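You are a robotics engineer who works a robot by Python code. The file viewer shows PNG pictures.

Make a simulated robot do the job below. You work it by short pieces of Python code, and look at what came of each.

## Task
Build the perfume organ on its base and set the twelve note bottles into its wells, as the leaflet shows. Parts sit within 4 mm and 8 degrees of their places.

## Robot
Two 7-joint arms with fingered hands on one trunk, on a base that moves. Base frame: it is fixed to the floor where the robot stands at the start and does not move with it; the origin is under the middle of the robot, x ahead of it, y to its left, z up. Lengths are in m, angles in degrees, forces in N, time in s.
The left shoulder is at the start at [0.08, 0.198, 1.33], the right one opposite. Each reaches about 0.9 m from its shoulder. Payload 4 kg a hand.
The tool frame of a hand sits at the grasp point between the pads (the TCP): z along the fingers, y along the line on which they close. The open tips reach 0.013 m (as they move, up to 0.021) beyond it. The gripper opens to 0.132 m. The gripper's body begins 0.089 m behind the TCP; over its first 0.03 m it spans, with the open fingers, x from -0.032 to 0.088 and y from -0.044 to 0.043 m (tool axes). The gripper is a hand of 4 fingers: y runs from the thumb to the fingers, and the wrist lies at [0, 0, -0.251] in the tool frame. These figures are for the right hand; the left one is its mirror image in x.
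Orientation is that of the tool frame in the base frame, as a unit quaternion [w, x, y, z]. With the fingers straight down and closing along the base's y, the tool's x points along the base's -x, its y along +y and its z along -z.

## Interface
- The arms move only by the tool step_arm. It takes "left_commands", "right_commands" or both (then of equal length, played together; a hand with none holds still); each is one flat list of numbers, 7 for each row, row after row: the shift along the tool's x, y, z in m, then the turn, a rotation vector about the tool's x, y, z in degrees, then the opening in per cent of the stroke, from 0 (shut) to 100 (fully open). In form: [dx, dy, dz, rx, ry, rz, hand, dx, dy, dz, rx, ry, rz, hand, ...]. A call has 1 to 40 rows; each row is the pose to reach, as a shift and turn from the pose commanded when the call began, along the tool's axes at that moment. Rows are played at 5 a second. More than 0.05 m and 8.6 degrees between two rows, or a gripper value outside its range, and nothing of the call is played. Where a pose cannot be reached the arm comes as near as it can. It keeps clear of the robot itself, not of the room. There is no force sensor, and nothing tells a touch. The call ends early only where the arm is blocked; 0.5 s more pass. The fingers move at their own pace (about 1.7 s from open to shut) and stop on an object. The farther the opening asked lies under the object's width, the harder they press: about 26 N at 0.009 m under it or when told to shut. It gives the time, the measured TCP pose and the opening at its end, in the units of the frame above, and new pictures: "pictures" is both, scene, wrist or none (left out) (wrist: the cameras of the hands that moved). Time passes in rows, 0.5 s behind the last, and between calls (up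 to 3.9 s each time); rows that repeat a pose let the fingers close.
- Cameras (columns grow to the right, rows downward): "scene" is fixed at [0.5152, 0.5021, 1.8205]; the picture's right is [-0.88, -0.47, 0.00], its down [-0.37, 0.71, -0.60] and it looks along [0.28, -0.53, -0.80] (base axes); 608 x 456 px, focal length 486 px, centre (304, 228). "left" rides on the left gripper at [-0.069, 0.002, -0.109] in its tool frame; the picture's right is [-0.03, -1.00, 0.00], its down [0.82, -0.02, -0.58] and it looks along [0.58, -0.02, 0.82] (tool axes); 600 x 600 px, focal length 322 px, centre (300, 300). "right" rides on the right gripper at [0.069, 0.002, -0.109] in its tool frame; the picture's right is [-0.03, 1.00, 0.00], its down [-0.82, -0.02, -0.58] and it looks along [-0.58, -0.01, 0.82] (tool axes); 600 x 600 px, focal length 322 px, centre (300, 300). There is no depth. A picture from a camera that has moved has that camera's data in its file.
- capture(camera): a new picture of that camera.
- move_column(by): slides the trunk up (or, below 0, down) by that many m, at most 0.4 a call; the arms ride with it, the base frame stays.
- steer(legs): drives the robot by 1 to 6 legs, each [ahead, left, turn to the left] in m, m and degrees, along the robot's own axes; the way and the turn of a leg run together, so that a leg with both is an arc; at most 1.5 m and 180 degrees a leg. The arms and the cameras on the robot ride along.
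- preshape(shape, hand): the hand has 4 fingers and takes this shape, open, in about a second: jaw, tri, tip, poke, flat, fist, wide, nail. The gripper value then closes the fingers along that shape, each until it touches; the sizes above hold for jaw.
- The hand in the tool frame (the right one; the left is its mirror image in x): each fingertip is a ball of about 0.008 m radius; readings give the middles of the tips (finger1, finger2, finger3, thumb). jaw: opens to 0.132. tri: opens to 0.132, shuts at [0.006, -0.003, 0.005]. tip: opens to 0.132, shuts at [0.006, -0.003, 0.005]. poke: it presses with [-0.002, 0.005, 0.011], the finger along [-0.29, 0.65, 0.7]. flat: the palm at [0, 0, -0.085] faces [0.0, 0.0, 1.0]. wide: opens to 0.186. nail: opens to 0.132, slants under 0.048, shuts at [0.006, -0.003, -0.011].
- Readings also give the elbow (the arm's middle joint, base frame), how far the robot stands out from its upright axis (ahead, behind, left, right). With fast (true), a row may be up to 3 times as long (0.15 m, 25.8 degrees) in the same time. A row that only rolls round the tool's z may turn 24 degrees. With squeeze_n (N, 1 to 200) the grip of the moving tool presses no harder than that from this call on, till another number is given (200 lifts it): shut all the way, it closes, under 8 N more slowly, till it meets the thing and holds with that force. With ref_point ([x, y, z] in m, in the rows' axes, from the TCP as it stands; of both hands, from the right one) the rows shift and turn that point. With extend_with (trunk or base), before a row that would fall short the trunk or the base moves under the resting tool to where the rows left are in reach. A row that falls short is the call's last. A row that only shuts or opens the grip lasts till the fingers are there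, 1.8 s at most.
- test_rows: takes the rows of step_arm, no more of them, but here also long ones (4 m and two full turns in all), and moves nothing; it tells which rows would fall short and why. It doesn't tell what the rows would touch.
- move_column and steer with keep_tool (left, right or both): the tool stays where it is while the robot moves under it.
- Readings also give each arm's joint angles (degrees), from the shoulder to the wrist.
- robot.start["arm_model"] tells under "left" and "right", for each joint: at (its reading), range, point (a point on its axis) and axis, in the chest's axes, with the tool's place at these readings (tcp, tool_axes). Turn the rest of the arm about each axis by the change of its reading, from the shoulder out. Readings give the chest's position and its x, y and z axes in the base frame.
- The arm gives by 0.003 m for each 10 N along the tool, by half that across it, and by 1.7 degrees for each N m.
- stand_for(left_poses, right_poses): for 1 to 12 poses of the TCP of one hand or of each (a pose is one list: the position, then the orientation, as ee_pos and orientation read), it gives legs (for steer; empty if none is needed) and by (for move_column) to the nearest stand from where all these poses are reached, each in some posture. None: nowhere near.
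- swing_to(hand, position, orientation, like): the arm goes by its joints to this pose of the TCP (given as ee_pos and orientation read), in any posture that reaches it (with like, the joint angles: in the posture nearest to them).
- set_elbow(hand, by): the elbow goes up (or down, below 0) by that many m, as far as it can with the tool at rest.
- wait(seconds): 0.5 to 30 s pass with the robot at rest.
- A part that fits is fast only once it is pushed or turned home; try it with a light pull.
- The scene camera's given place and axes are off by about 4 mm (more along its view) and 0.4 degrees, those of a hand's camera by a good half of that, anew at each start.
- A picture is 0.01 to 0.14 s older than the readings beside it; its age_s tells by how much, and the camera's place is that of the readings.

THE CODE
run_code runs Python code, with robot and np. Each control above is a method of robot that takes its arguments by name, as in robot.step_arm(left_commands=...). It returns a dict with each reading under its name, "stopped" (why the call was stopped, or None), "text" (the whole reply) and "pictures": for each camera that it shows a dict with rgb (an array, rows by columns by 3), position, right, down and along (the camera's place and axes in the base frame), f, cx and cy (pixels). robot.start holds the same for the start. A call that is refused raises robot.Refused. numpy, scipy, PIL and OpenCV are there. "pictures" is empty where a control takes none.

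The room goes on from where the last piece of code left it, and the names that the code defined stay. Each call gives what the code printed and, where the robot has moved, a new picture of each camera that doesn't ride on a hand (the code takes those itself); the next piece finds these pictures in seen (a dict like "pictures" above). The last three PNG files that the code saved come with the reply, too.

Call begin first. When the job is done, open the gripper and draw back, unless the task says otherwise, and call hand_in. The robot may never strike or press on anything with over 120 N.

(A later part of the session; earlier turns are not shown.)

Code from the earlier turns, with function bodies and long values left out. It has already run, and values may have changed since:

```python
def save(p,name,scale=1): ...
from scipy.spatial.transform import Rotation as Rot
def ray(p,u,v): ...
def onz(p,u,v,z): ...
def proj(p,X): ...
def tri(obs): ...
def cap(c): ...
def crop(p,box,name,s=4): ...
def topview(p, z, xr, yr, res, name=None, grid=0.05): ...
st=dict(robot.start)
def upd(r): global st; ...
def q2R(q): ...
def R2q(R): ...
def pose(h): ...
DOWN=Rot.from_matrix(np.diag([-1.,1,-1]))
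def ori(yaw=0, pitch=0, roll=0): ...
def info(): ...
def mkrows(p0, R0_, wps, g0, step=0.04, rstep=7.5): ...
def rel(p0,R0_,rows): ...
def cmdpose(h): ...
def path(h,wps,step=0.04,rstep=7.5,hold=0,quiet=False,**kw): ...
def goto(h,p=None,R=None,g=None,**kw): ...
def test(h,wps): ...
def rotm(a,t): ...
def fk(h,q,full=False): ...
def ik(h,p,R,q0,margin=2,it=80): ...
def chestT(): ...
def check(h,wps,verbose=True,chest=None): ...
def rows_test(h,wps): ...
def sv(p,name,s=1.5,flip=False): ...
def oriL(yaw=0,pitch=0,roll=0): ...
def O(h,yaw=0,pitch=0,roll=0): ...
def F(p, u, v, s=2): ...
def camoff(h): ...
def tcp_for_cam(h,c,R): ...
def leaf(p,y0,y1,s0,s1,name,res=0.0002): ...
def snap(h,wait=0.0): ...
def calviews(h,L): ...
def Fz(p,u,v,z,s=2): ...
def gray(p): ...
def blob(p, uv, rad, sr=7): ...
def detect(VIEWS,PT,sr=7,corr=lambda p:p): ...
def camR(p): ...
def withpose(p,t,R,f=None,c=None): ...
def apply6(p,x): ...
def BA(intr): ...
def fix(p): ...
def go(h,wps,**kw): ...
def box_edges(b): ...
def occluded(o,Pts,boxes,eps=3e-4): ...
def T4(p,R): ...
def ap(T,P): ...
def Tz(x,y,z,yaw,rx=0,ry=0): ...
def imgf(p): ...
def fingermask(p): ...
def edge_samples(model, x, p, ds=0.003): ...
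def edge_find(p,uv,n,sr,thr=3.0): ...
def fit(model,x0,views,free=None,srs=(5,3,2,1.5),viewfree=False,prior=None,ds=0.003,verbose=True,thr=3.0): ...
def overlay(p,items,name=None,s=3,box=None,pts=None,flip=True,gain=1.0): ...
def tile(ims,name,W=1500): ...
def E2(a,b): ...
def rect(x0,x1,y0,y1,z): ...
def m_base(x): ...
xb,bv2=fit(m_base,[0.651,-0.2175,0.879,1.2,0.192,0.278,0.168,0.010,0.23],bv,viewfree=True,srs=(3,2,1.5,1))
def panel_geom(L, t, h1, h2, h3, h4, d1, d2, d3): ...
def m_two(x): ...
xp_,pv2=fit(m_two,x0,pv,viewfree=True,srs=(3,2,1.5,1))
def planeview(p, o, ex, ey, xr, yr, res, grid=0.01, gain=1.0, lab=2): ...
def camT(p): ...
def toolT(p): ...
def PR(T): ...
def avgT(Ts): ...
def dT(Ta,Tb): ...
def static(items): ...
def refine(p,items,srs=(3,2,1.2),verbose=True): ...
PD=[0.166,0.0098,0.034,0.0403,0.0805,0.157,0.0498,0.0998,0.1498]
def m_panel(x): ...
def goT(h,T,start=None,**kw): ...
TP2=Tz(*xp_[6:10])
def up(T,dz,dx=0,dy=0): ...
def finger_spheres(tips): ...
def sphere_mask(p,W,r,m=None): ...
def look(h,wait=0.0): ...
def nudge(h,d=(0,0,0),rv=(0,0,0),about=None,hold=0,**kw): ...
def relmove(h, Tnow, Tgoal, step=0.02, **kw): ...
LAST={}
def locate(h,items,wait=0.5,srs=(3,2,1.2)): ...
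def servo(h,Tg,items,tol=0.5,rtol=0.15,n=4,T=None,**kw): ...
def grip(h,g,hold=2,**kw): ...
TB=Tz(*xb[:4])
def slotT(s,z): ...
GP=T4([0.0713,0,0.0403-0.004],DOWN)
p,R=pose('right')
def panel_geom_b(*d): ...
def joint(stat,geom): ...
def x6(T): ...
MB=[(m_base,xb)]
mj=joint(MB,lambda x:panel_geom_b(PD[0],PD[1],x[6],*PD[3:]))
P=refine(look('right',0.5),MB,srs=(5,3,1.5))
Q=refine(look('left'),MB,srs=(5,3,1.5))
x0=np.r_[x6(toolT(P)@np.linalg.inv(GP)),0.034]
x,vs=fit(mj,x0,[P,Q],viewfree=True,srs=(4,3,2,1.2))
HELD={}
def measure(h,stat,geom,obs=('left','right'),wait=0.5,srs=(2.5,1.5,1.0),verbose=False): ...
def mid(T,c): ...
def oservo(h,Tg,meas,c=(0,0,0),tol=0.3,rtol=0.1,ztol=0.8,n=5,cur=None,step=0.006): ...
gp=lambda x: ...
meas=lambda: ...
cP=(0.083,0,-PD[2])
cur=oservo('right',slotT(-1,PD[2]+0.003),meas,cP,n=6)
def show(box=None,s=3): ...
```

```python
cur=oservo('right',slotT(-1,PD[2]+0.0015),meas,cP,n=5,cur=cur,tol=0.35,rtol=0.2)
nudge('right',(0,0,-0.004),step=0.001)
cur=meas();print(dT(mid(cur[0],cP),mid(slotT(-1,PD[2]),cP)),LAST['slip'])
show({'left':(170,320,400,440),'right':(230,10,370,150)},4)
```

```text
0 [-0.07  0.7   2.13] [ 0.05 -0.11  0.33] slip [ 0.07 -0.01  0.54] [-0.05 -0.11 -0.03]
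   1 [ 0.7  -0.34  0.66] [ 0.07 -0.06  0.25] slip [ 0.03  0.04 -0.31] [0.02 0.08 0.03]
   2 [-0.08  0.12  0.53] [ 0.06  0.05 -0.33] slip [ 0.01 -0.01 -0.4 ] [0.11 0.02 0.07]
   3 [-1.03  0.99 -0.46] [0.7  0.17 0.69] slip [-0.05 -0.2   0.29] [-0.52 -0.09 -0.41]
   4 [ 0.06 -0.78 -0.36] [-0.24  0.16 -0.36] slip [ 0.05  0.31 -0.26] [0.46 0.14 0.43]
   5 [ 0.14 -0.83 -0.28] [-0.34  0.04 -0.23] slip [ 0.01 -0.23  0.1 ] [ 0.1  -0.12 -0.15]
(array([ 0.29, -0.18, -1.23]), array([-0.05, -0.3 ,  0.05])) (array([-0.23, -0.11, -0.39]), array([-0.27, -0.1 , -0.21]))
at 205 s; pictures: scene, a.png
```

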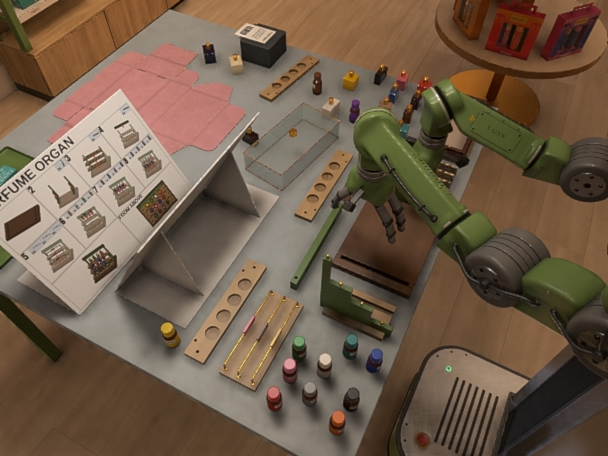

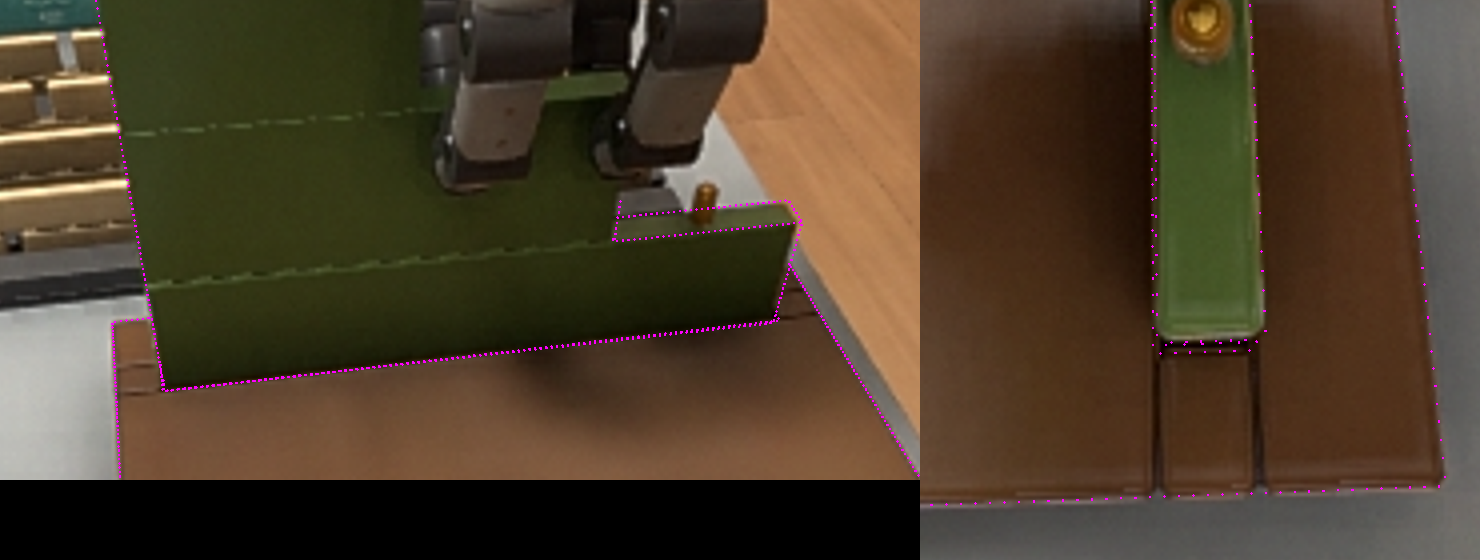

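```python
def rep():
    global cur
    cur=meas();print(*dT(mid(cur[0],cP),mid(TG,cP)),'slip',*LAST['slip'],'tool',cur[1][:3,3])
TG=slotT(-1,PD[2])
nudge('right',(-0.0006,0,-0.0005),step=0.001);rep()
nudge('right',(0,0,-0.002),step=0.001);rep()
show({'left':(170,320,400,440),'right':(230,10,370,150)},4)
```

```text
[-0.03 -0.3  -1.67] [-0.21 -0.56 -0.01] slip [0.11 0.04 0.57] [ 0.16 -0.21  0.11] tool [ 0.6422 -0.3341  0.9454]
[ 0.1  -0.47 -2.84] [-0.57 -1.35 -0.26] slip [-0.17 -0.08  1.02] [ 0.35 -0.72  0.11] tool [ 0.6417 -0.3338  0.9442]
at 207 s; pictures: scene, a.png
```

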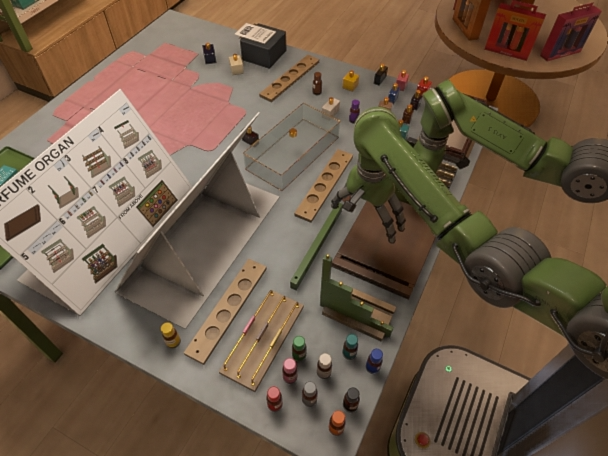

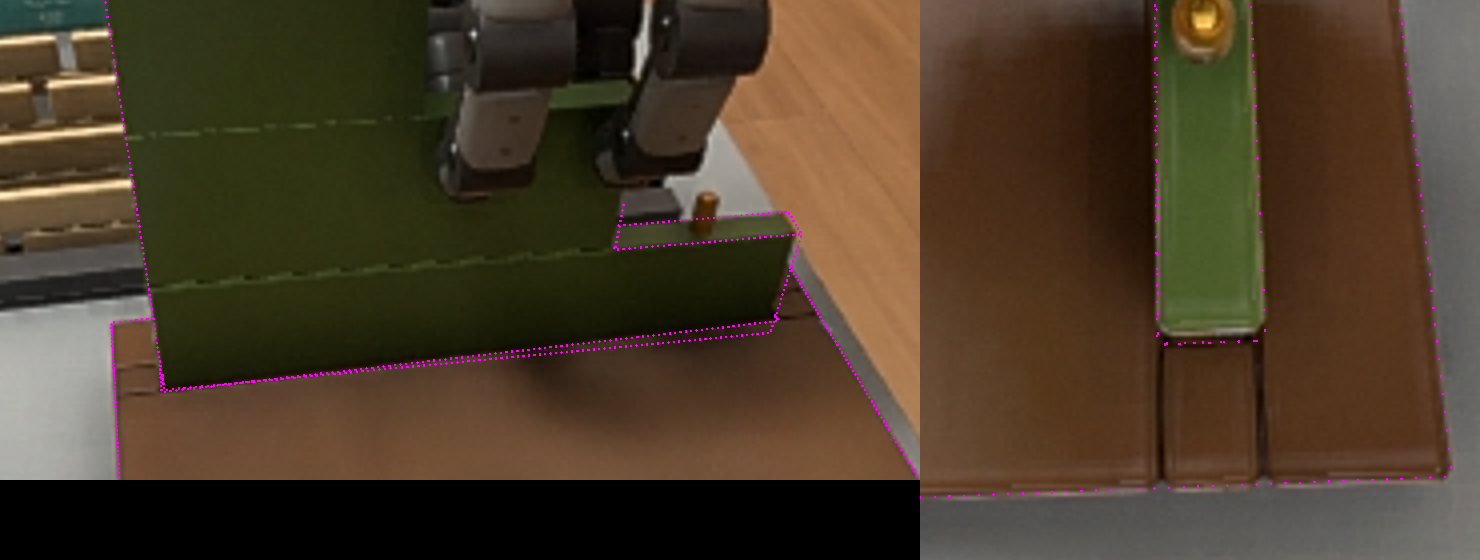

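```python
_mb=m_base
def m_base(x):
    T,E,B=_mb(x);return T,E,[([-x[4]/2,-x[5]/2,-0.018],[x[4]/2,x[5]/2,0.0006])]
MB=[(m_base,xb)]
gp=lambda x:panel_geom(*PD)
rep()
nudge('right',(0,0.0005,0.001),(0,0,0.35),step=0.001);rep()
show({'left':(170,320,400,440),'right':(230,10,370,150)},4)
```

```text
[ 0.33 -0.24 -2.88] [-0.44 -1.42 -0.13] slip [-0.18 -0.05  0.22] [-0.12 -0.07 -0.11] tool [ 0.6417 -0.3337  0.9443]
[ 0.64 -0.08 -2.7 ] [-0.62 -1.25  0.22] slip [-0.06 -0.04  0.46] [0.23 0.13 0.13] tool [ 0.642  -0.3334  0.9451]
at 209 s; pictures: scene, a.png
```

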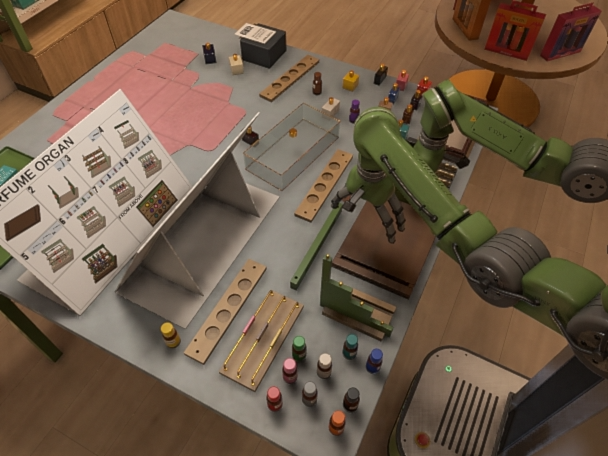

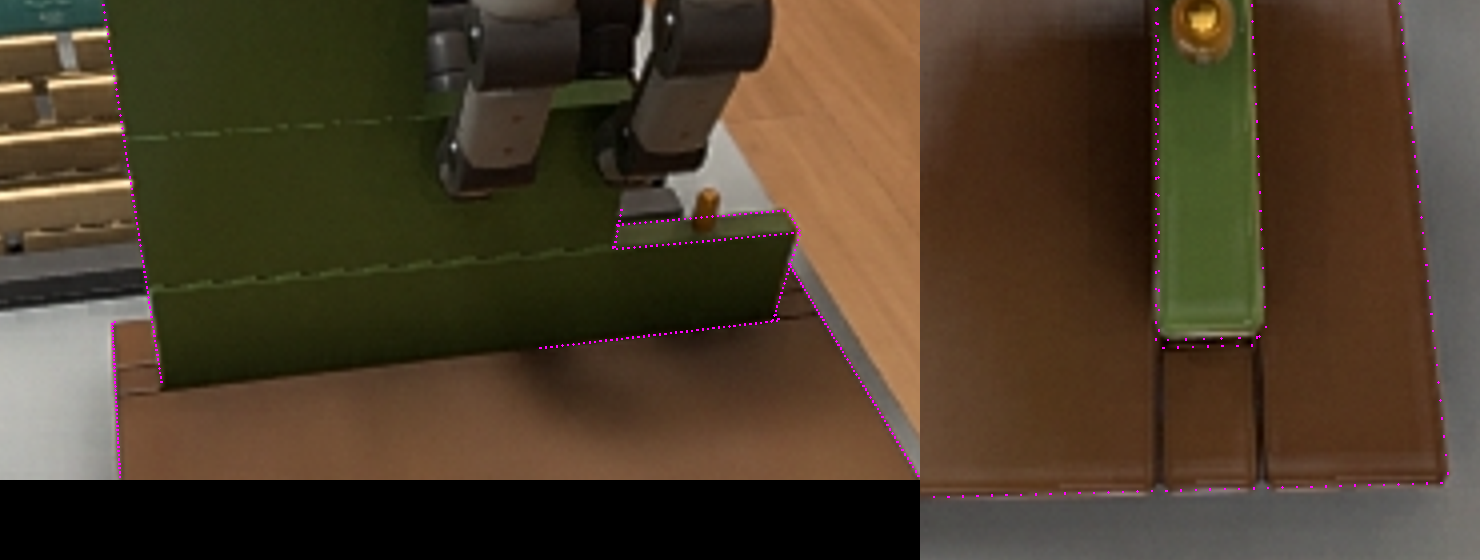

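```python
nudge('right',(-0.0012,0,0),step=0.001);rep()
nudge('right',(0,0,-0.001),(0,0.4,0),step=0.001);rep()
show({'left':(170,320,400,440),'right':(230,10,370,150)},4)
```

```text
[ 0.64 -0.08 -2.71] [-0.59 -1.31  0.22] slip [0.02 0.01 0.06] [-0.03 -0.06 -0.  ] tool [ 0.642  -0.3334  0.9451]
[-0.62 -0.09 -4.26] [-0.59 -0.17  0.17] slip [-0.05 -0.04 -1.36] [-0.18  0.71 -0.13] tool [ 0.6416 -0.3334  0.9433]
at 211 s; pictures: scene, a.png
```

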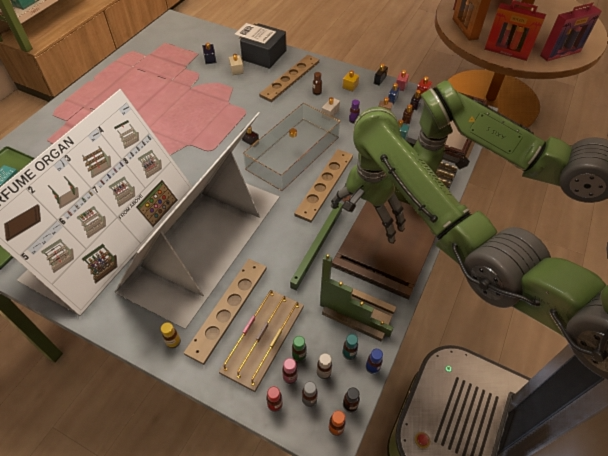

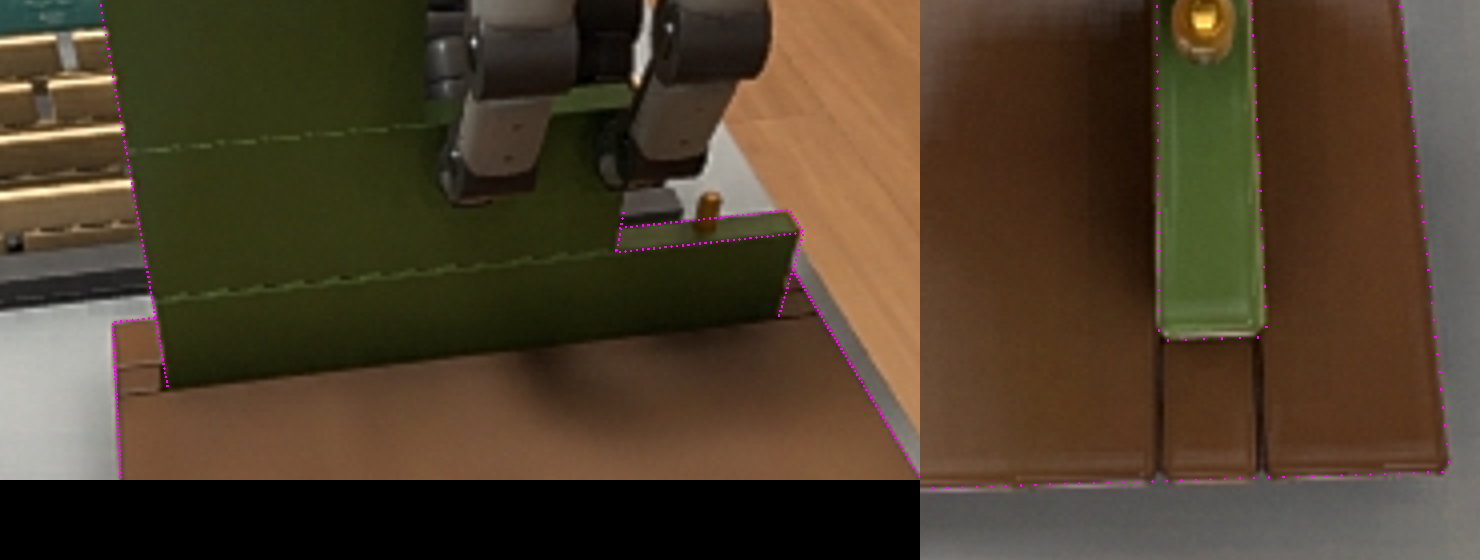

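```python
nudge('right',(0.0003,0,-0.003),(0.3,0,0),step=0.0015);rep()
for i in range(4):
    z0=mid(cur[0],cP)[2,3]
    nudge('right',(0,0,-0.0025),step=0.0013);rep()
    if z0-mid(cur[0],cP)[2,3]<0.0009: break
show({'left':(170,320,400,440),'right':(230,10,370,150)},4)
```

```text
[-0.22  0.09 -7.4 ] [-0.54 -0.39  0.31] slip [-0.   -0.09  0.01] [ 0.56 -0.07  0.17] tool [ 0.6418 -0.3334  0.94  ]
[-0.43  0.02 -9.25] [-0.37 -0.45  0.17] slip [0.03 0.2  0.15] [-0.22 -0.14  0.07] tool [ 0.6417 -0.3336  0.9381]
[ -0.64  -0.06 -11.91] [-0.81 -0.36  0.07] slip [ 0.14  0.05 -0.38] [0.45 0.24 0.16] tool [ 0.6416 -0.3333  0.9354]
[ -0.79   0.29 -12.71] [-0.29  0.23  0.24] slip [ 0.31  0.07 -0.81] [-0.53  0.47 -0.2 ] tool [ 0.6421 -0.3336  0.9345]
at 216 s; pictures: scene, a.png
```

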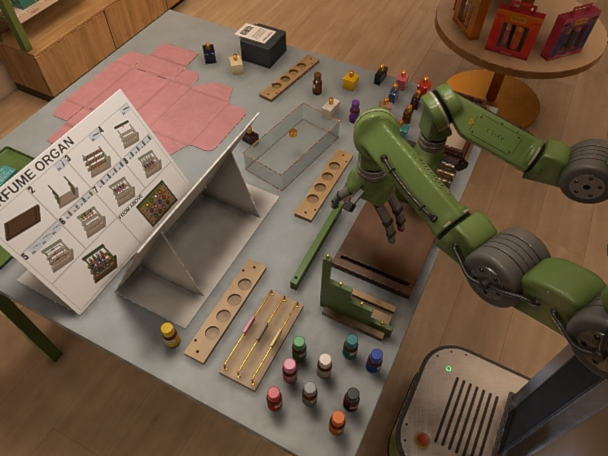

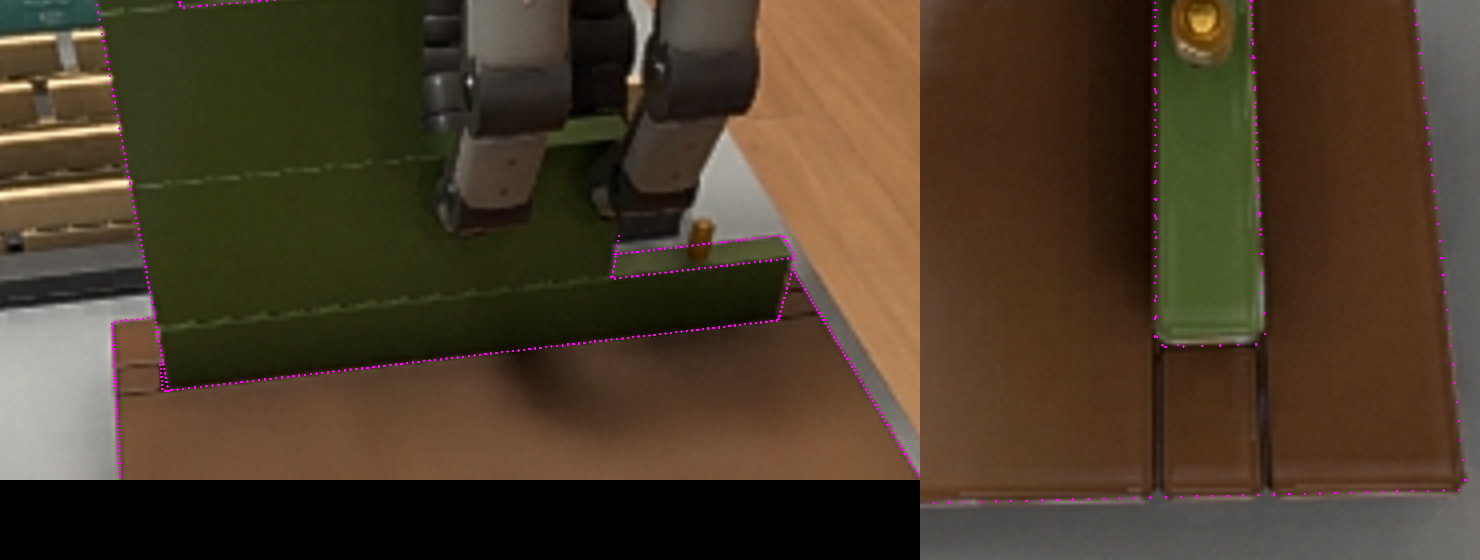

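```python
nudge('right',(0,0,-0.002),step=0.001);rep()
nudge('right',(0,0,0.004),step=0.001);rep()
nudge('right',(0,0,0.002),step=0.001);rep()
```

```text
[ -1.11   0.13 -12.7 ] [-0.86  0.34  0.07] slip [ 0.05 -0.08 -0.56] [0.6  0.31 0.19] tool [ 0.6418 -0.333   0.9344]
[ -0.72  -0.01 -12.59] [-0.74  0.19  0.15] slip [-0.1   0.06  0.76] [-0.18 -0.37  0.  ] tool [ 0.6422 -0.3333  0.9348]
[ -0.59   0.3  -11.83] [-0.15 -0.34  0.43] slip [-0.2  -0.14  0.56] [-0.52 -0.38 -0.33] tool [ 0.6417 -0.3337  0.9355]
at 220 s; pictures: scene
```

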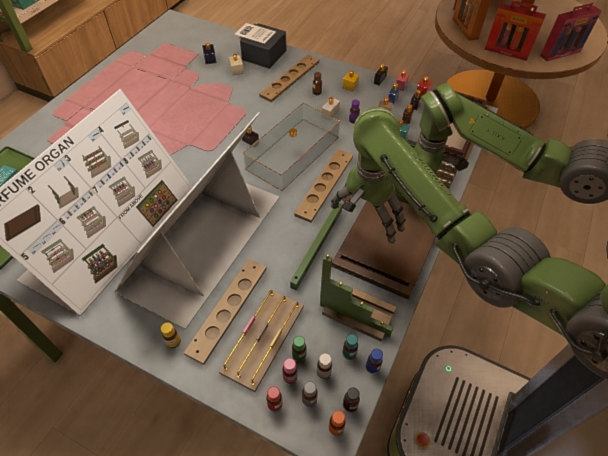

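```python
nudge('right',(0.0003,0,-0.0028),step=0.001);rep()
grip('right',8,hold=1);grip('right',18,hold=2)
nudge('right',(-0.004,0,0.03),step=0.01)
nudge('right',(-0.01,0,0.045),step=0.02)
def fitobj(geom,x0,stat,obs=('left','right'),srs=(3,2,1.2),wait=0.5):
    vs=[refine(look(k,wait if i==0 else 0),stat,srs=(5,3,1.5),verbose=False) for i,k in enumerate(obs)]
    m=joint(stat,geom);x,vs=fit(m,x0,vs,viewfree=True,srs=srs)
    for k,v in zip(obs,vs): LAST[k]=v
    LAST['m']=(m,x);return x
xR=fitobj(gp,x6(cur[0]),MB);print(dT(mid(Tz(*xR),cP),mid(TG,cP)))
print('cam shift',dT(camT(LAST['right']),camT(look('right'))))
show(None,2)
```

```text
[ -0.6   -0.06 -12.81] [-0.29  0.14  0.23] slip [ 0.18  0.09 -0.56] [0.14 0.36 0.19] tool [ 0.6422 -0.3338  0.9345]
grip 0.0093 [[0.0179, 0.0127, 0.005], [-0.0174, 0.0135, 0.0052], [-0.0175, -0.0123, 0.005], [0.0182, -0.0123, 0.0049]]
grip 0.0228 [[0.0175, 0.0196, 0.0044], [-0.0188, 0.0195, 0.0064], [-0.018, -0.0206, 0.005], [0.0189, -0.0205, 0.005]]
n 1035 med|r| 0.23 in<0.5: 0.83 x [ 0.5707 -0.3345  0.8996  1.4059 -0.1168  0.0819]
(array([ -0.39,   0.07, -12.62]), array([-0.12,  0.08,  0.16]))
cam shift (array([ 0.93,  0.21, -0.21]), array([ 0.  , -0.07,  0.01]))
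at 226 s; pictures: scene, a.png
```

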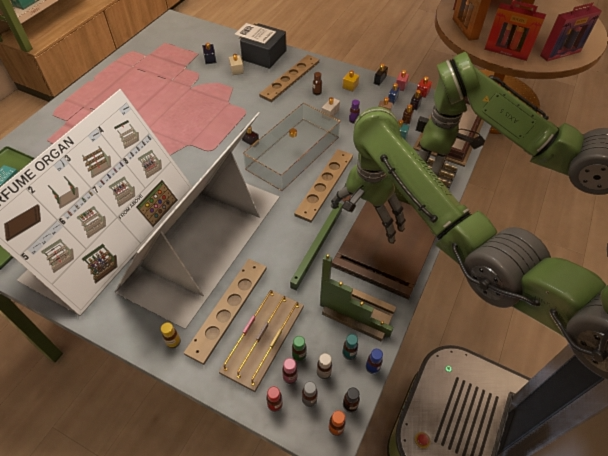

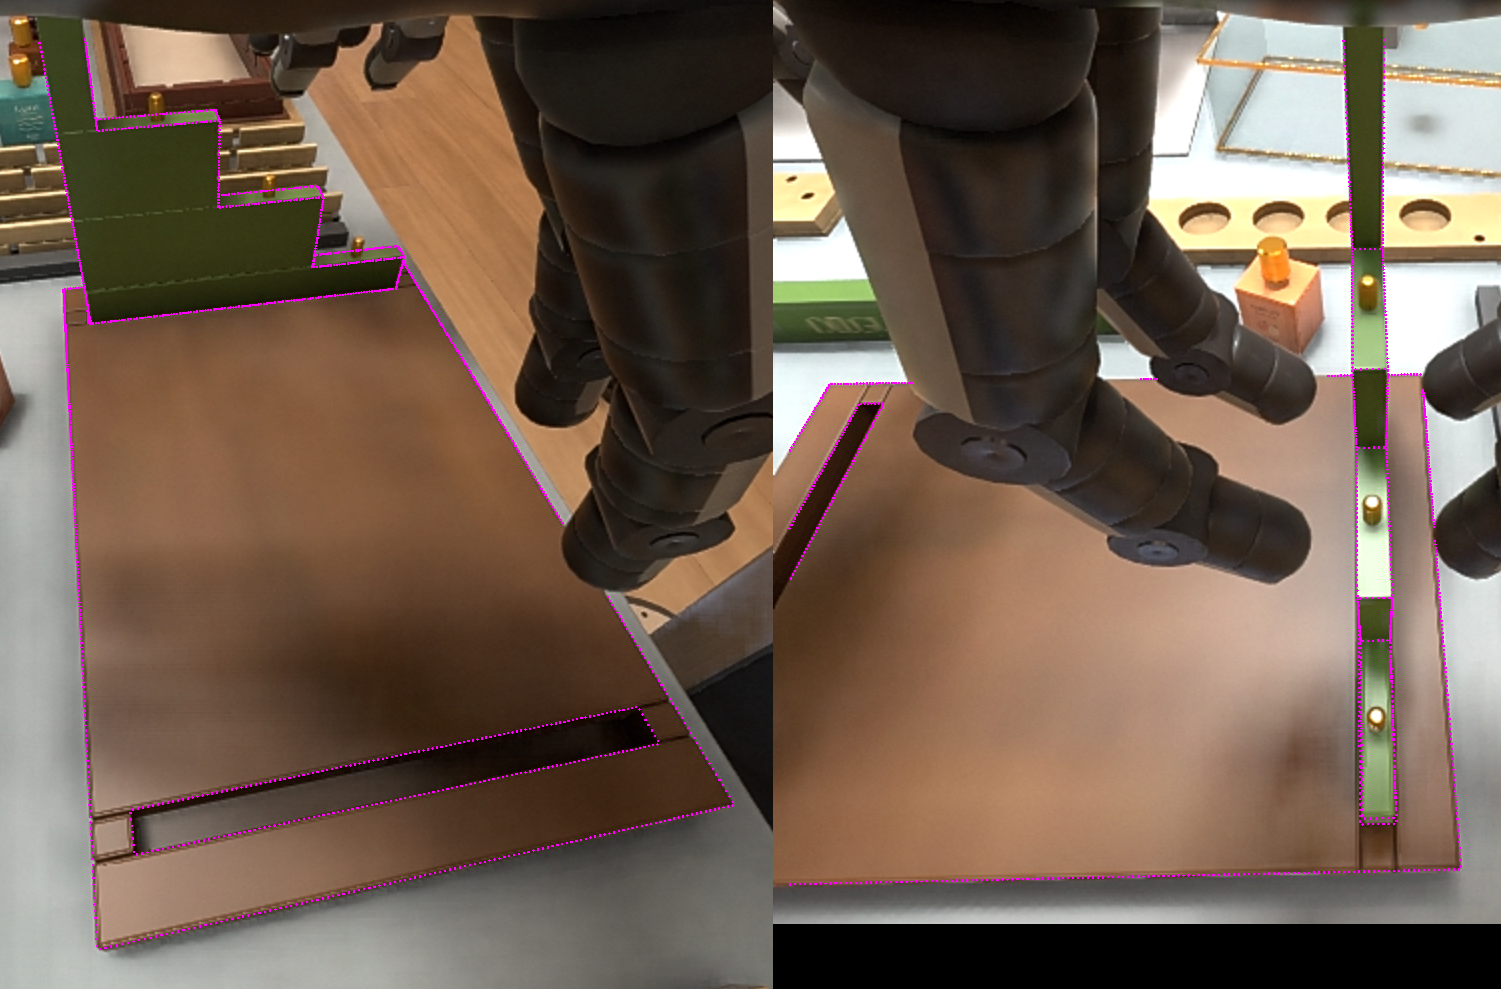

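```python
PD[2]=0.032
go('left',[([0.68,-0.13,1.03],O('left',-90,0),16),([0.64,-0.11,1.03],O('left',0,0),None),([0.62,0.02,1.03],O('left',1.3,0),None)])
go('right',[([0.62,-0.33,1.03],None,None),([0.63,-0.25,1.03],None,None),([0.65,-0.245,1.01],O('right',90,3),100)],hold=4)
DOWNL=O('left')
x2=xp_[6:12].copy()
MP2=[(m_panel,x2),(m_base,xb)]
G2=TP2@T4([0.078,0,0.0403-0.007],DOWNL)
T=servo('left',up(G2,0.05),MP2,n=1,tol=1,rtol=0.4)
T=servo('left',up(G2,0.022),MP2,T=T,n=2,tol=1,rtol=0.4,step=0.01)
overlay(LAST['left'],MP2,'a.png',s=2);info()
```

```text
left at [0.619  0.0187 1.0298] err mm [-1.  -1.3 -0.2] deg 0.18 w 0.0204
right at [ 0.6496 -0.2463  1.0079] err mm [-0.4 -1.3 -2.1] deg 0.37 w 0.1314
servo 0 [ 0.12  0.01 -2.21] [ 0.03 -0.39  0.05]
servo 1 [ 0.28 -1.41  0.6 ] [ 0.   -0.2   0.18]
left [0.6337 0.0214 0.953 ] z [ 0.002  0.    -1.   ] y [ 0.026  -0.9997  0.    ] w 0.0204 q [-6.4, -29.5, 58.2, 77.0, 130.6, 133.6, 48.2] elb [0.3272, 0.0549, 1.1567]
right [ 0.6496 -0.2463  1.0078] z [-0.0013  0.0467 -0.9989] y [-1.      0.0028  0.0015] w 0.1314 q [-12.8, -34.7, 82.8, 58.2, 133.2, 133.9, -35.7] elb [0.3515, -0.3247, 1.2101]
base [0.2214, -0.1398, 0.0] chest [0.2225, -0.1401, 1.4329] t 240.2 [0.513, 0.275, 0.275, 0.283]
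at 240 s; pictures: scene, a.png
```

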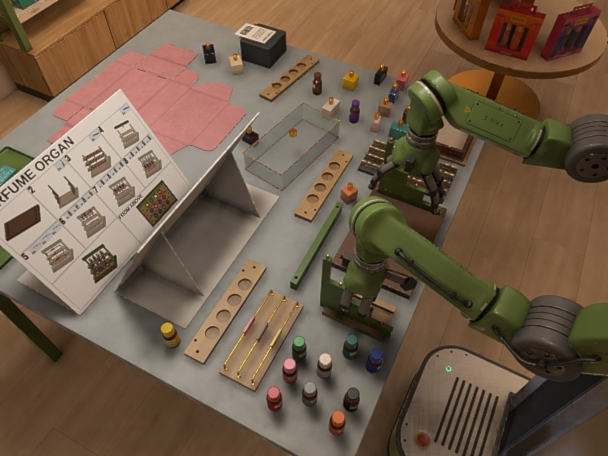

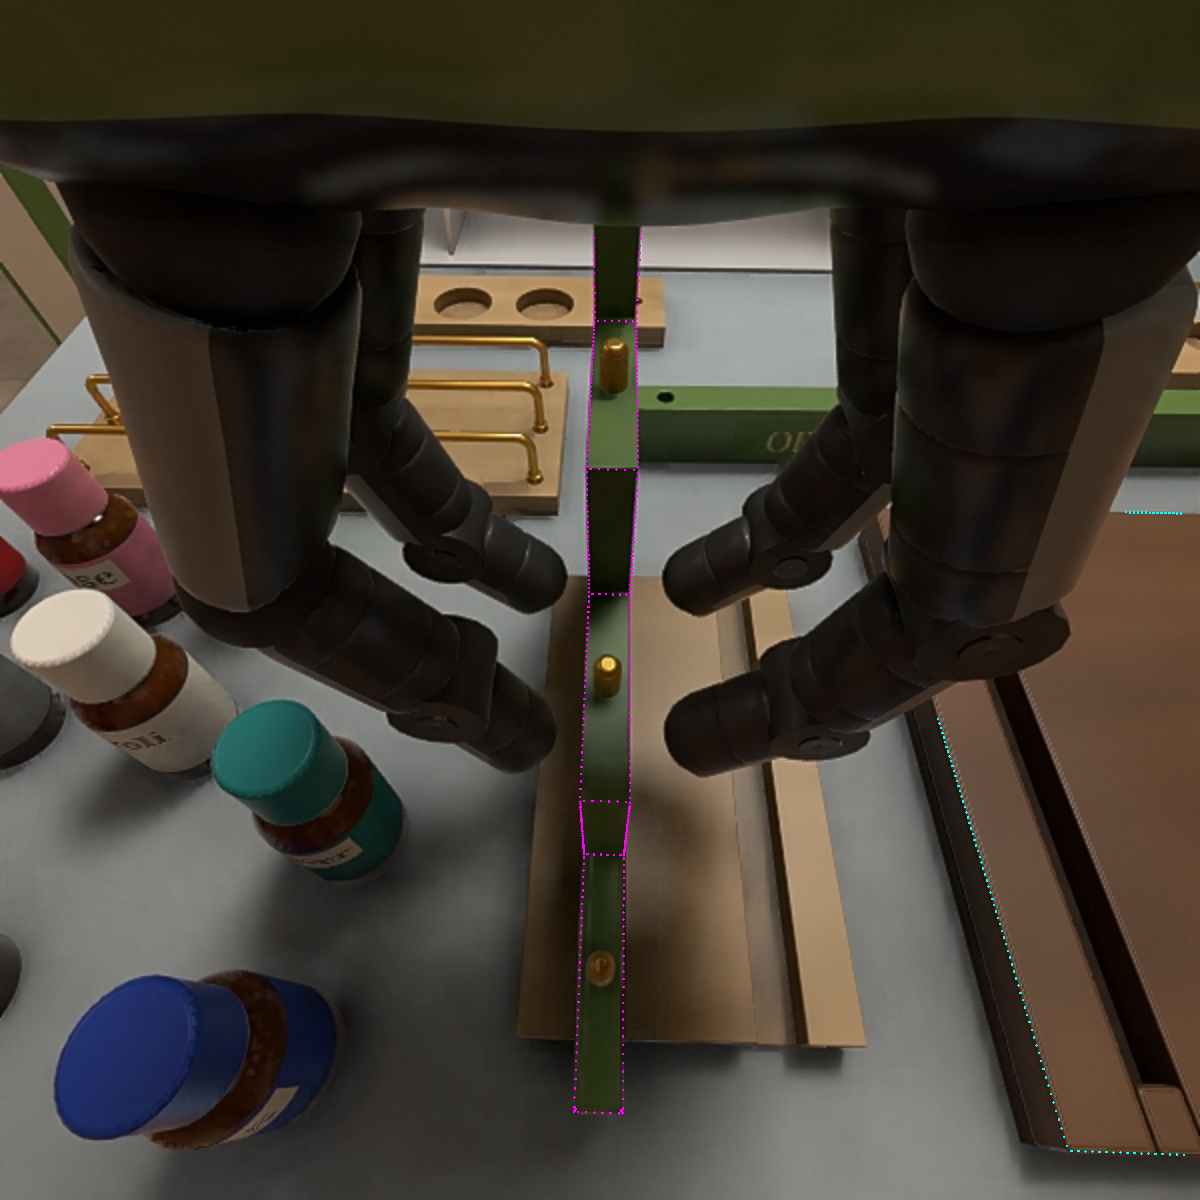

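```python
relmove('left',T,G2,step=0.005);T=locate('left',MP2);print(dT(T,G2))
e=dT(T,G2)[0]
nudge('left',(0,-e[1]/1000*0.8,0),g=10,hold=1)
grip('left',0)
HELD['left']=np.linalg.inv(T)@TP2;HELD['left'][1,3]=0
nudge('left',(0,0,0.025),step=0.005);nudge('left',(0,0,0.02),step=0.01)
print(st['left_grip_width'])
TG=slotT(1,PD[2])
goT('left',up(TG,0.016)@np.linalg.inv(HELD['left']),step=0.02)
MB=[(m_base,xb),(m_panel,xR)]
gpb=lambda x:panel_geom_b(*PD)
meas=lambda:measure('left',MB,gpb,srs=(4,2.5,1.5,1))
rep();show(None,2)
```

```text
(array([-1.42,  0.18,  0.73]), array([ 0.05, -0.  , -0.31]))
grip 0.0044 [[-0.0183, 0.0115, 0.0047], [0.0185, 0.0089, 0.0055], [0.0179, -0.0092, 0.0051], [-0.0178, -0.0096, 0.0046]]
0.0044
left at [ 0.6444 -0.1024  0.9621] err mm [1.8 0.8 0.5] deg 0.07 w 0.0045
[-1.07  3.05 17.93] [1.   0.13 0.68] slip [-1.86  0.82 -2.06] [ 0.97 -0.11 -0.65] tool [ 0.6435 -0.1008  0.9616]
at 249 s; pictures: scene, a.png
```

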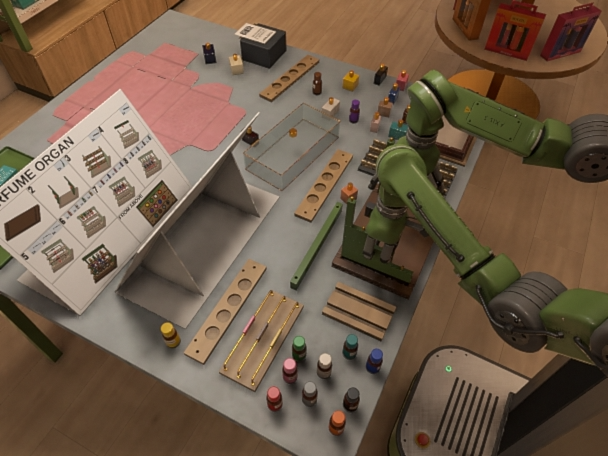

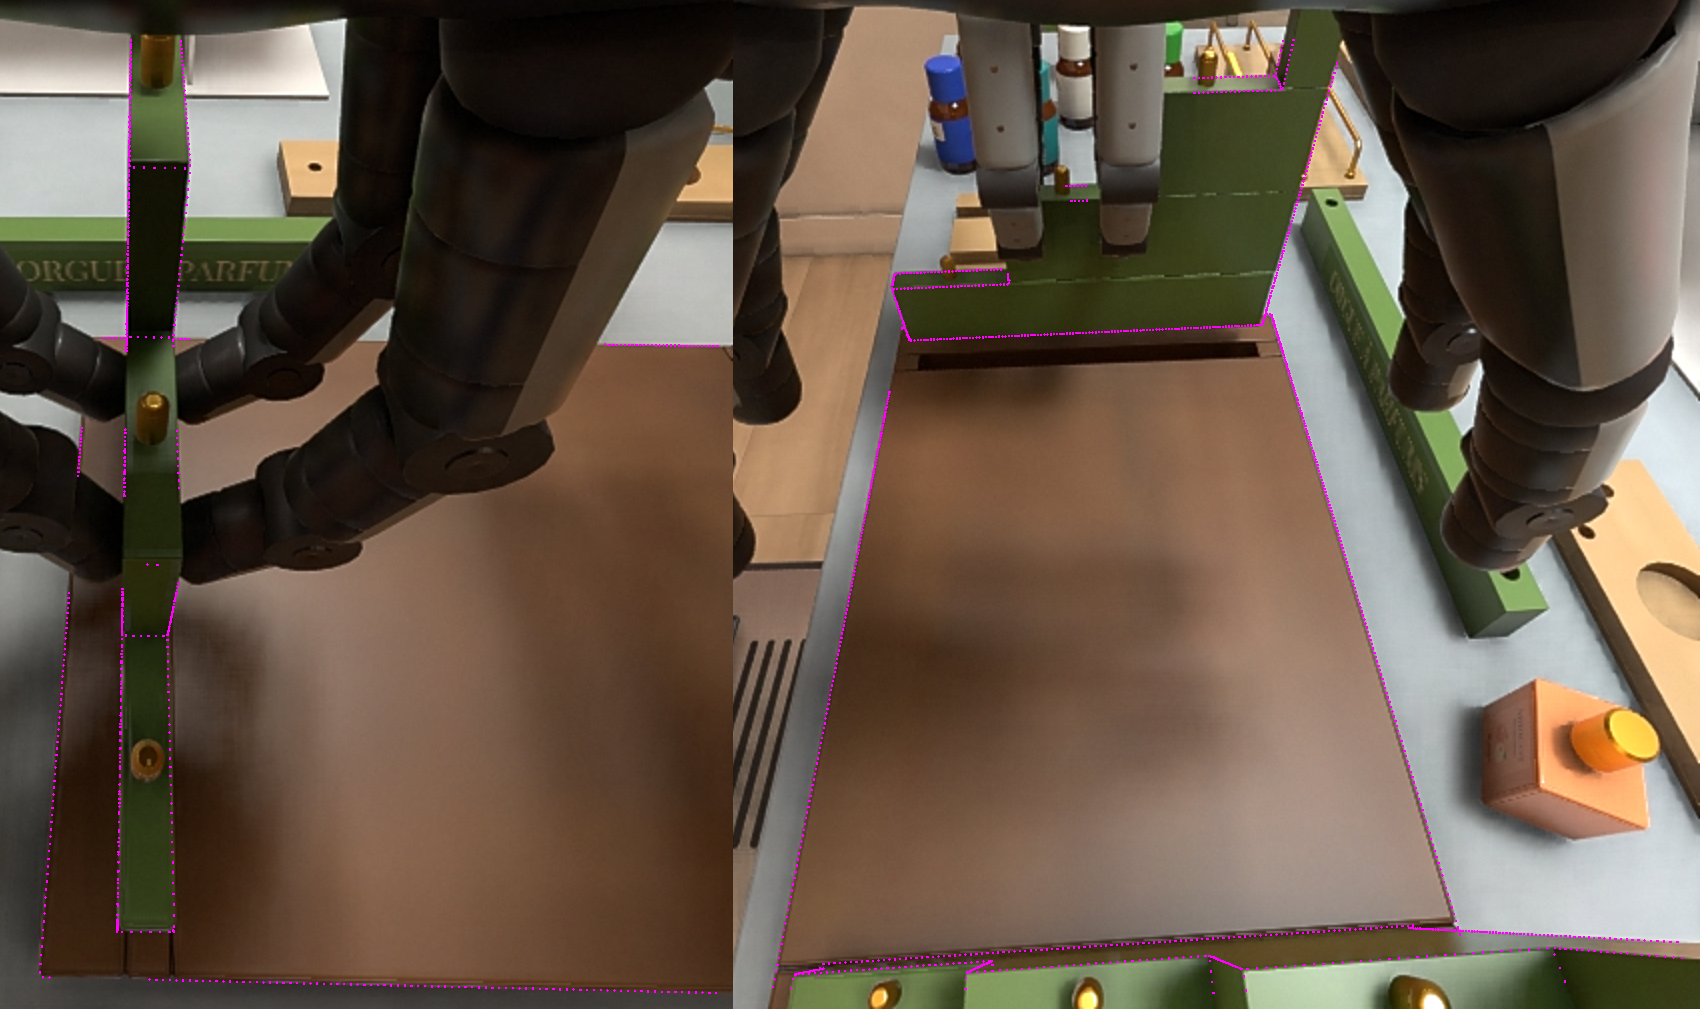

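```python
def occluded(o,Pts,boxes,eps=3e-4):
    occ=np.zeros(len(Pts),bool)
    for b in boxes:
        lo=np.array(b[0])+eps;hi=np.array(b[1])-eps
        if len(b)>2: Ti=np.linalg.inv(b[2]);oo=ap(Ti,o);d=ap(Ti,Pts)-oo
        else: oo=o;d=Pts-o
        with np.errstate(divide='ignore',invalid='ignore'):
            t1=(lo-oo)/d;t2=(hi-oo)/d
        tn=np.minimum(t1,t2).max(1);tf=np.maximum(t1,t2).min(1)
        occ|=(tn<tf)&(tn<1)&(tf>0)
    return occ
def xbox(T,bx): return [(b[0],b[1],T@b[2] if len(b)>2 else T) for b in bx]
def static(items):
    E=[];B=[]
    for model,x in items:
        T,e,bx=model(x);E+=[(ap(T,a),ap(T,b)) for a,b in e];B+=xbox(T,bx)
    return lambda x:(np.eye(4),E,B)
def joint(stat,geom):
    Ts,Es,Bs=static(stat)(0);cache={}
    def m(x):
        T=Tz(*x[:6]);E,bx=geom(x);Ea=ap(T,np.array(E))
        return np.eye(4),list(Ea)+Es,xbox(T,bx)+Bs
    return m
def m_base(x):
    T,E,B=_mb(x);return T,E,[([-x[4]/2,-x[5]/2,-0.018],[x[4]/2,x[5]/2,0.0])]
MB=[(m_base,xb),(m_panel,xR)]
meas=lambda:measure('left',MB,gpb,srs=(6,4,2.5,1.5,1),verbose=True)
rep();show(None,2)
```

```text
n 931 med|r| 0.23 in<0.5: 0.82 x [ 0.5649 -0.103   0.9301  1.9601  0.9928  0.2715]
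[-1.34  3.04 18.14] [0.98 0.3  0.71] slip [ 0.08  0.03 -0.38] [ 0.   -0.17 -0.02] tool [ 0.6432 -0.1008  0.9617]
at 250 s; pictures: scene, a.png
```

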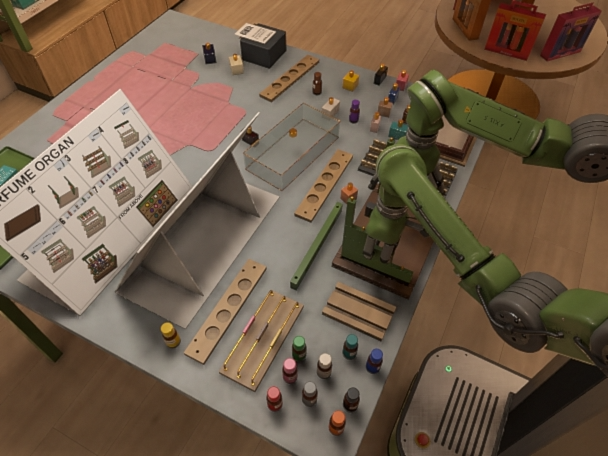

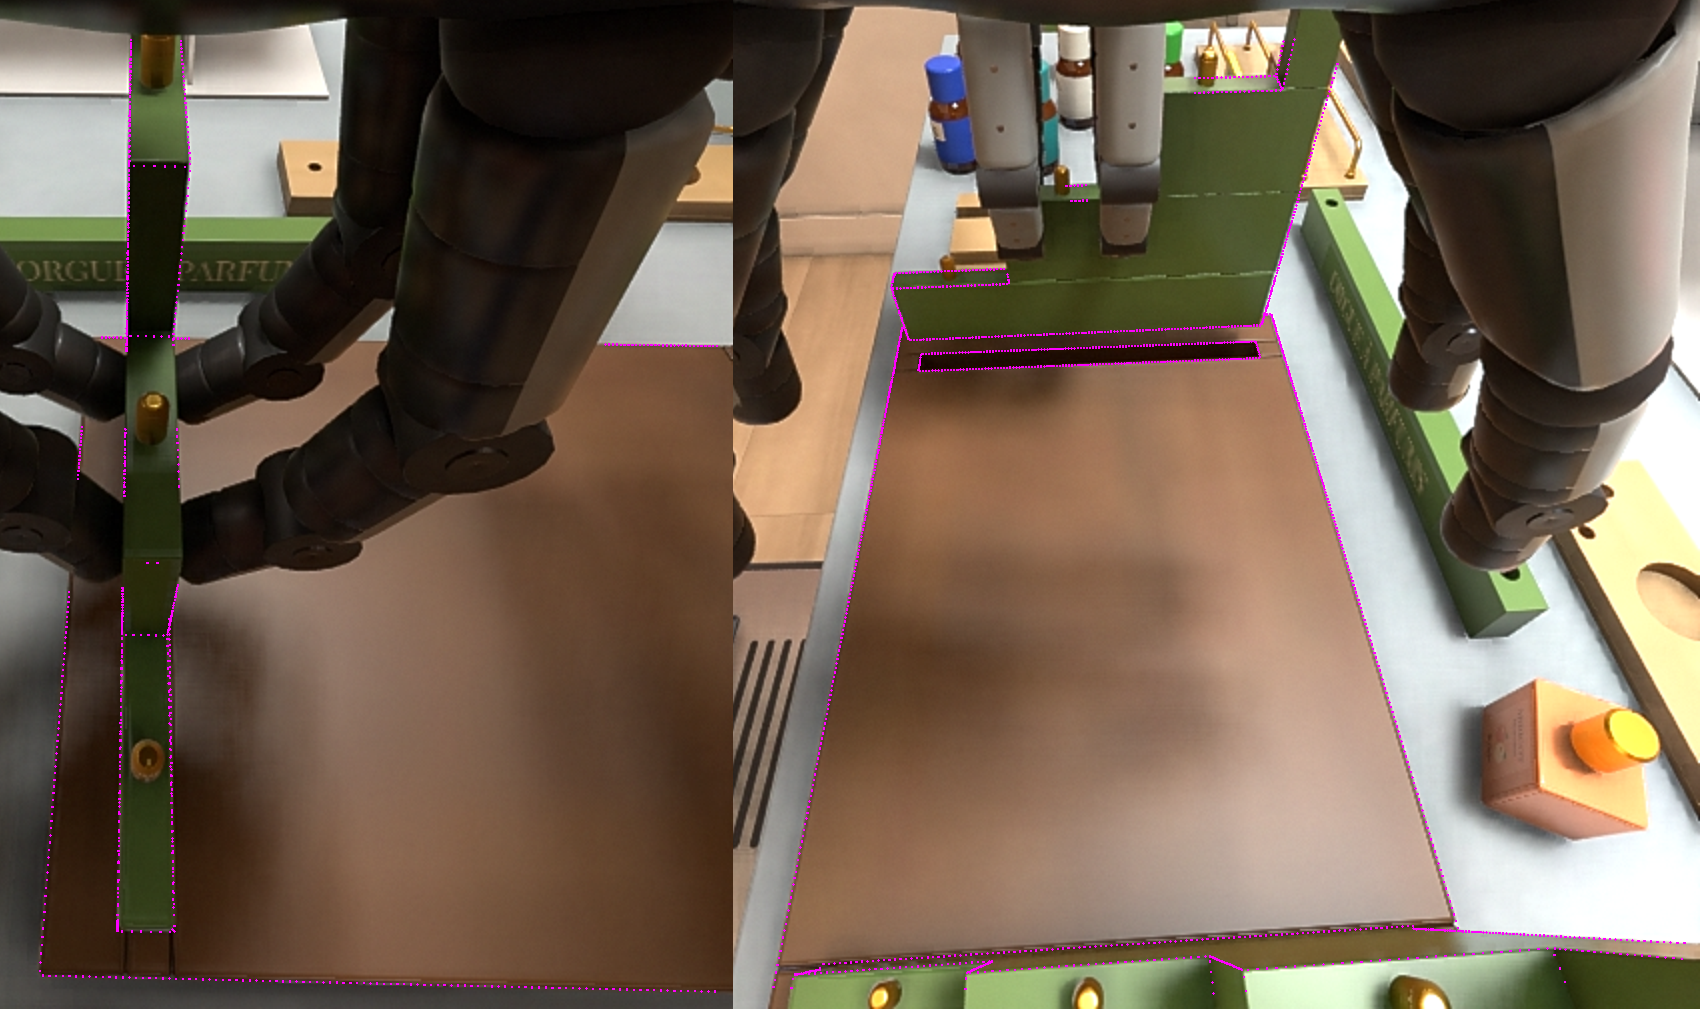

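```python
P=look('left');H0=np.linalg.inv(G2)@TP2;H0[0,3]+=0.0014
mp=lambda x:(Tz(*x[:6]),)+panel_geom(*PD)
x,_=fit(mp,x6(toolT(P)@H0),[P],srs=(5,3,2,1.2),ds=0.001,thr=2)
print(dT(np.linalg.inv(toolT(P))@Tz(*x),H0),dT(np.linalg.inv(toolT(P))@Tz(*x),HELD['left']))
print(dT(camT(LAST['left']),camT(P)))
tile([overlay(P,[(mp,x),(m_base,xb)],s=3,box=(200,10,380,490),gain=2.2),overlay(LAST['left'],[LAST['m']],s=3,box=(200,10,380,490),gain=2.2)],'a.png')
```

```text
n 492 med|r| 0.23 in<0.5: 0.86 x [ 0.567  -0.1029  0.9297  1.9333  0.9985 -0.2637]
(array([-0.37,  0.81, -1.13]), array([ 0.93,  0.22, -0.96])) (array([ 1.39, -0.04,  0.58]), array([0.01, 0.5 , 0.02]))
(array([-0.61, -0.02, -0.18]), array([-0.01,  0.03,  0.01]))
at 250 s; pictures: a.png
```

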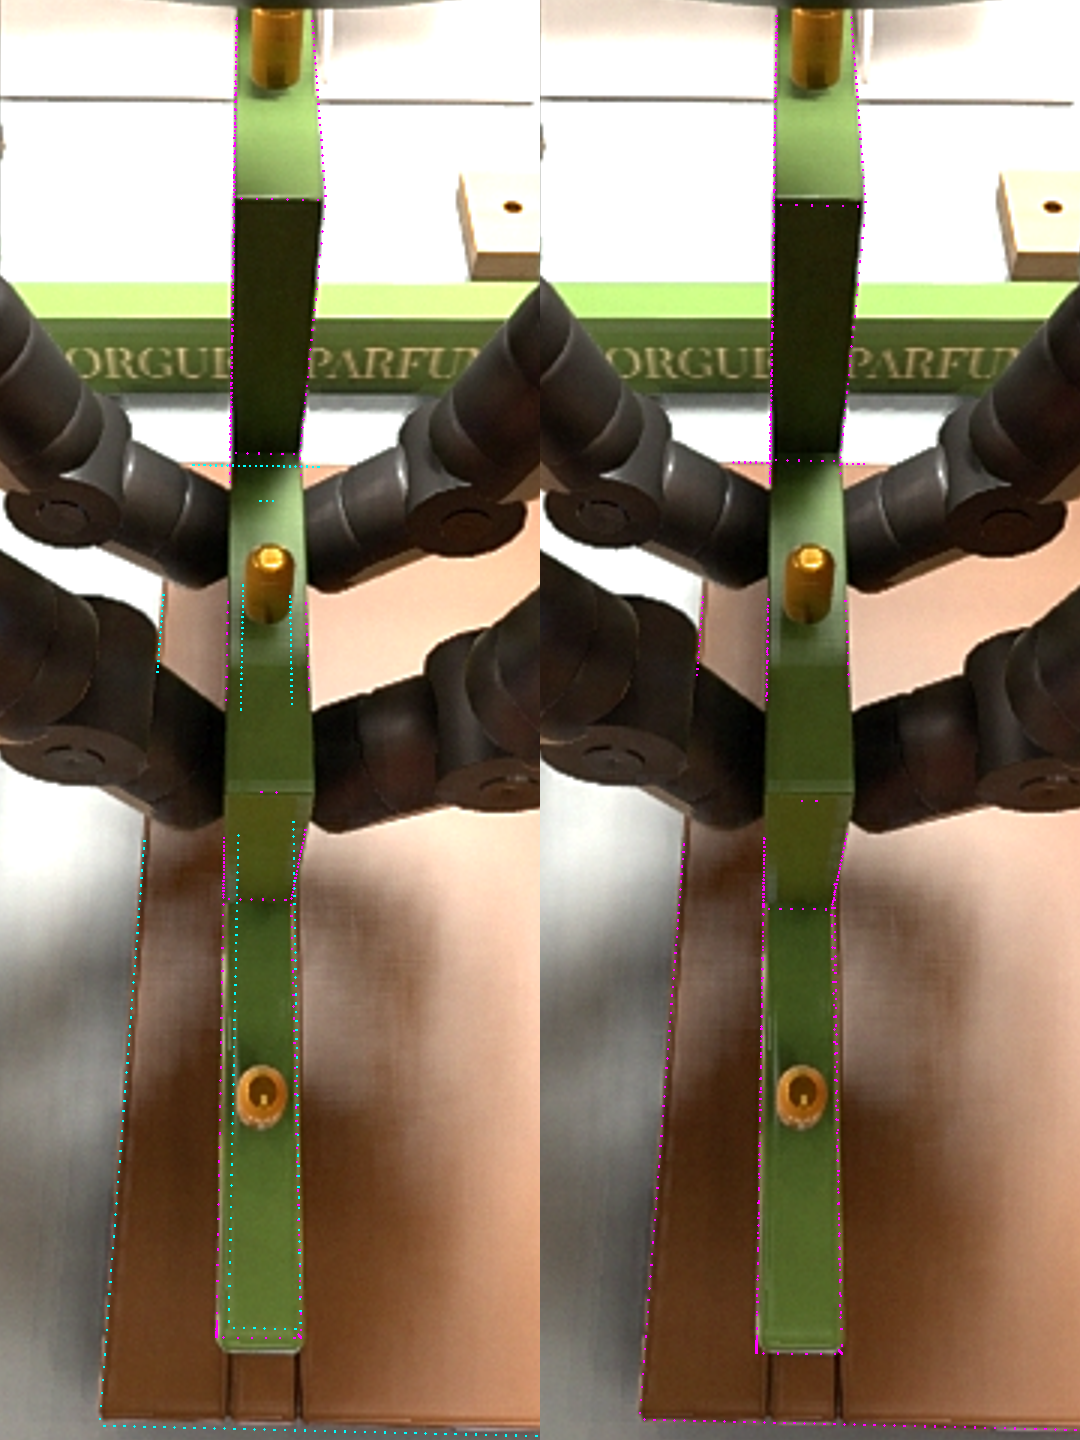

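```python
meas=lambda:measure('left',MB,gpb,srs=(3,2,1.2))
cur=oservo('left',up(TG,0.004),meas,cP,n=4,tol=0.45,rtol=0.25,ztol=1.2)
show({'right':(170,320,430,440),'left':(230,10,370,150)},4)
```

```text
0 [-1.38  3.03 14.13] [0.99 0.26 0.72] slip [-0.08  0.    0.04] [ 0.    0.03 -0.01]
   1 [-0.31  0.8  -1.19] [ 0.43 -0.09  0.28] slip [0.2  0.09 1.47] [ 0.03  0.25 -0.06]
   2 [ 0.02 -0.79  0.13] [-0.12 -0.07 -0.39] slip [-0.39 -0.09 -0.66] [-0.07 -0.06  0.08]
   3 [-0.37 -0.18  0.16] [0.01 0.07 0.33] slip [-0.29  0.09 -0.7 ] [ 0.05 -0.12 -0.08]
   4 [0.17 0.26 0.47] [-0.27  0.04  0.28] slip [ 0.53 -0.07  0.06] [-0.15  0.01  0.05]
at 255 s; pictures: scene, a.png
```

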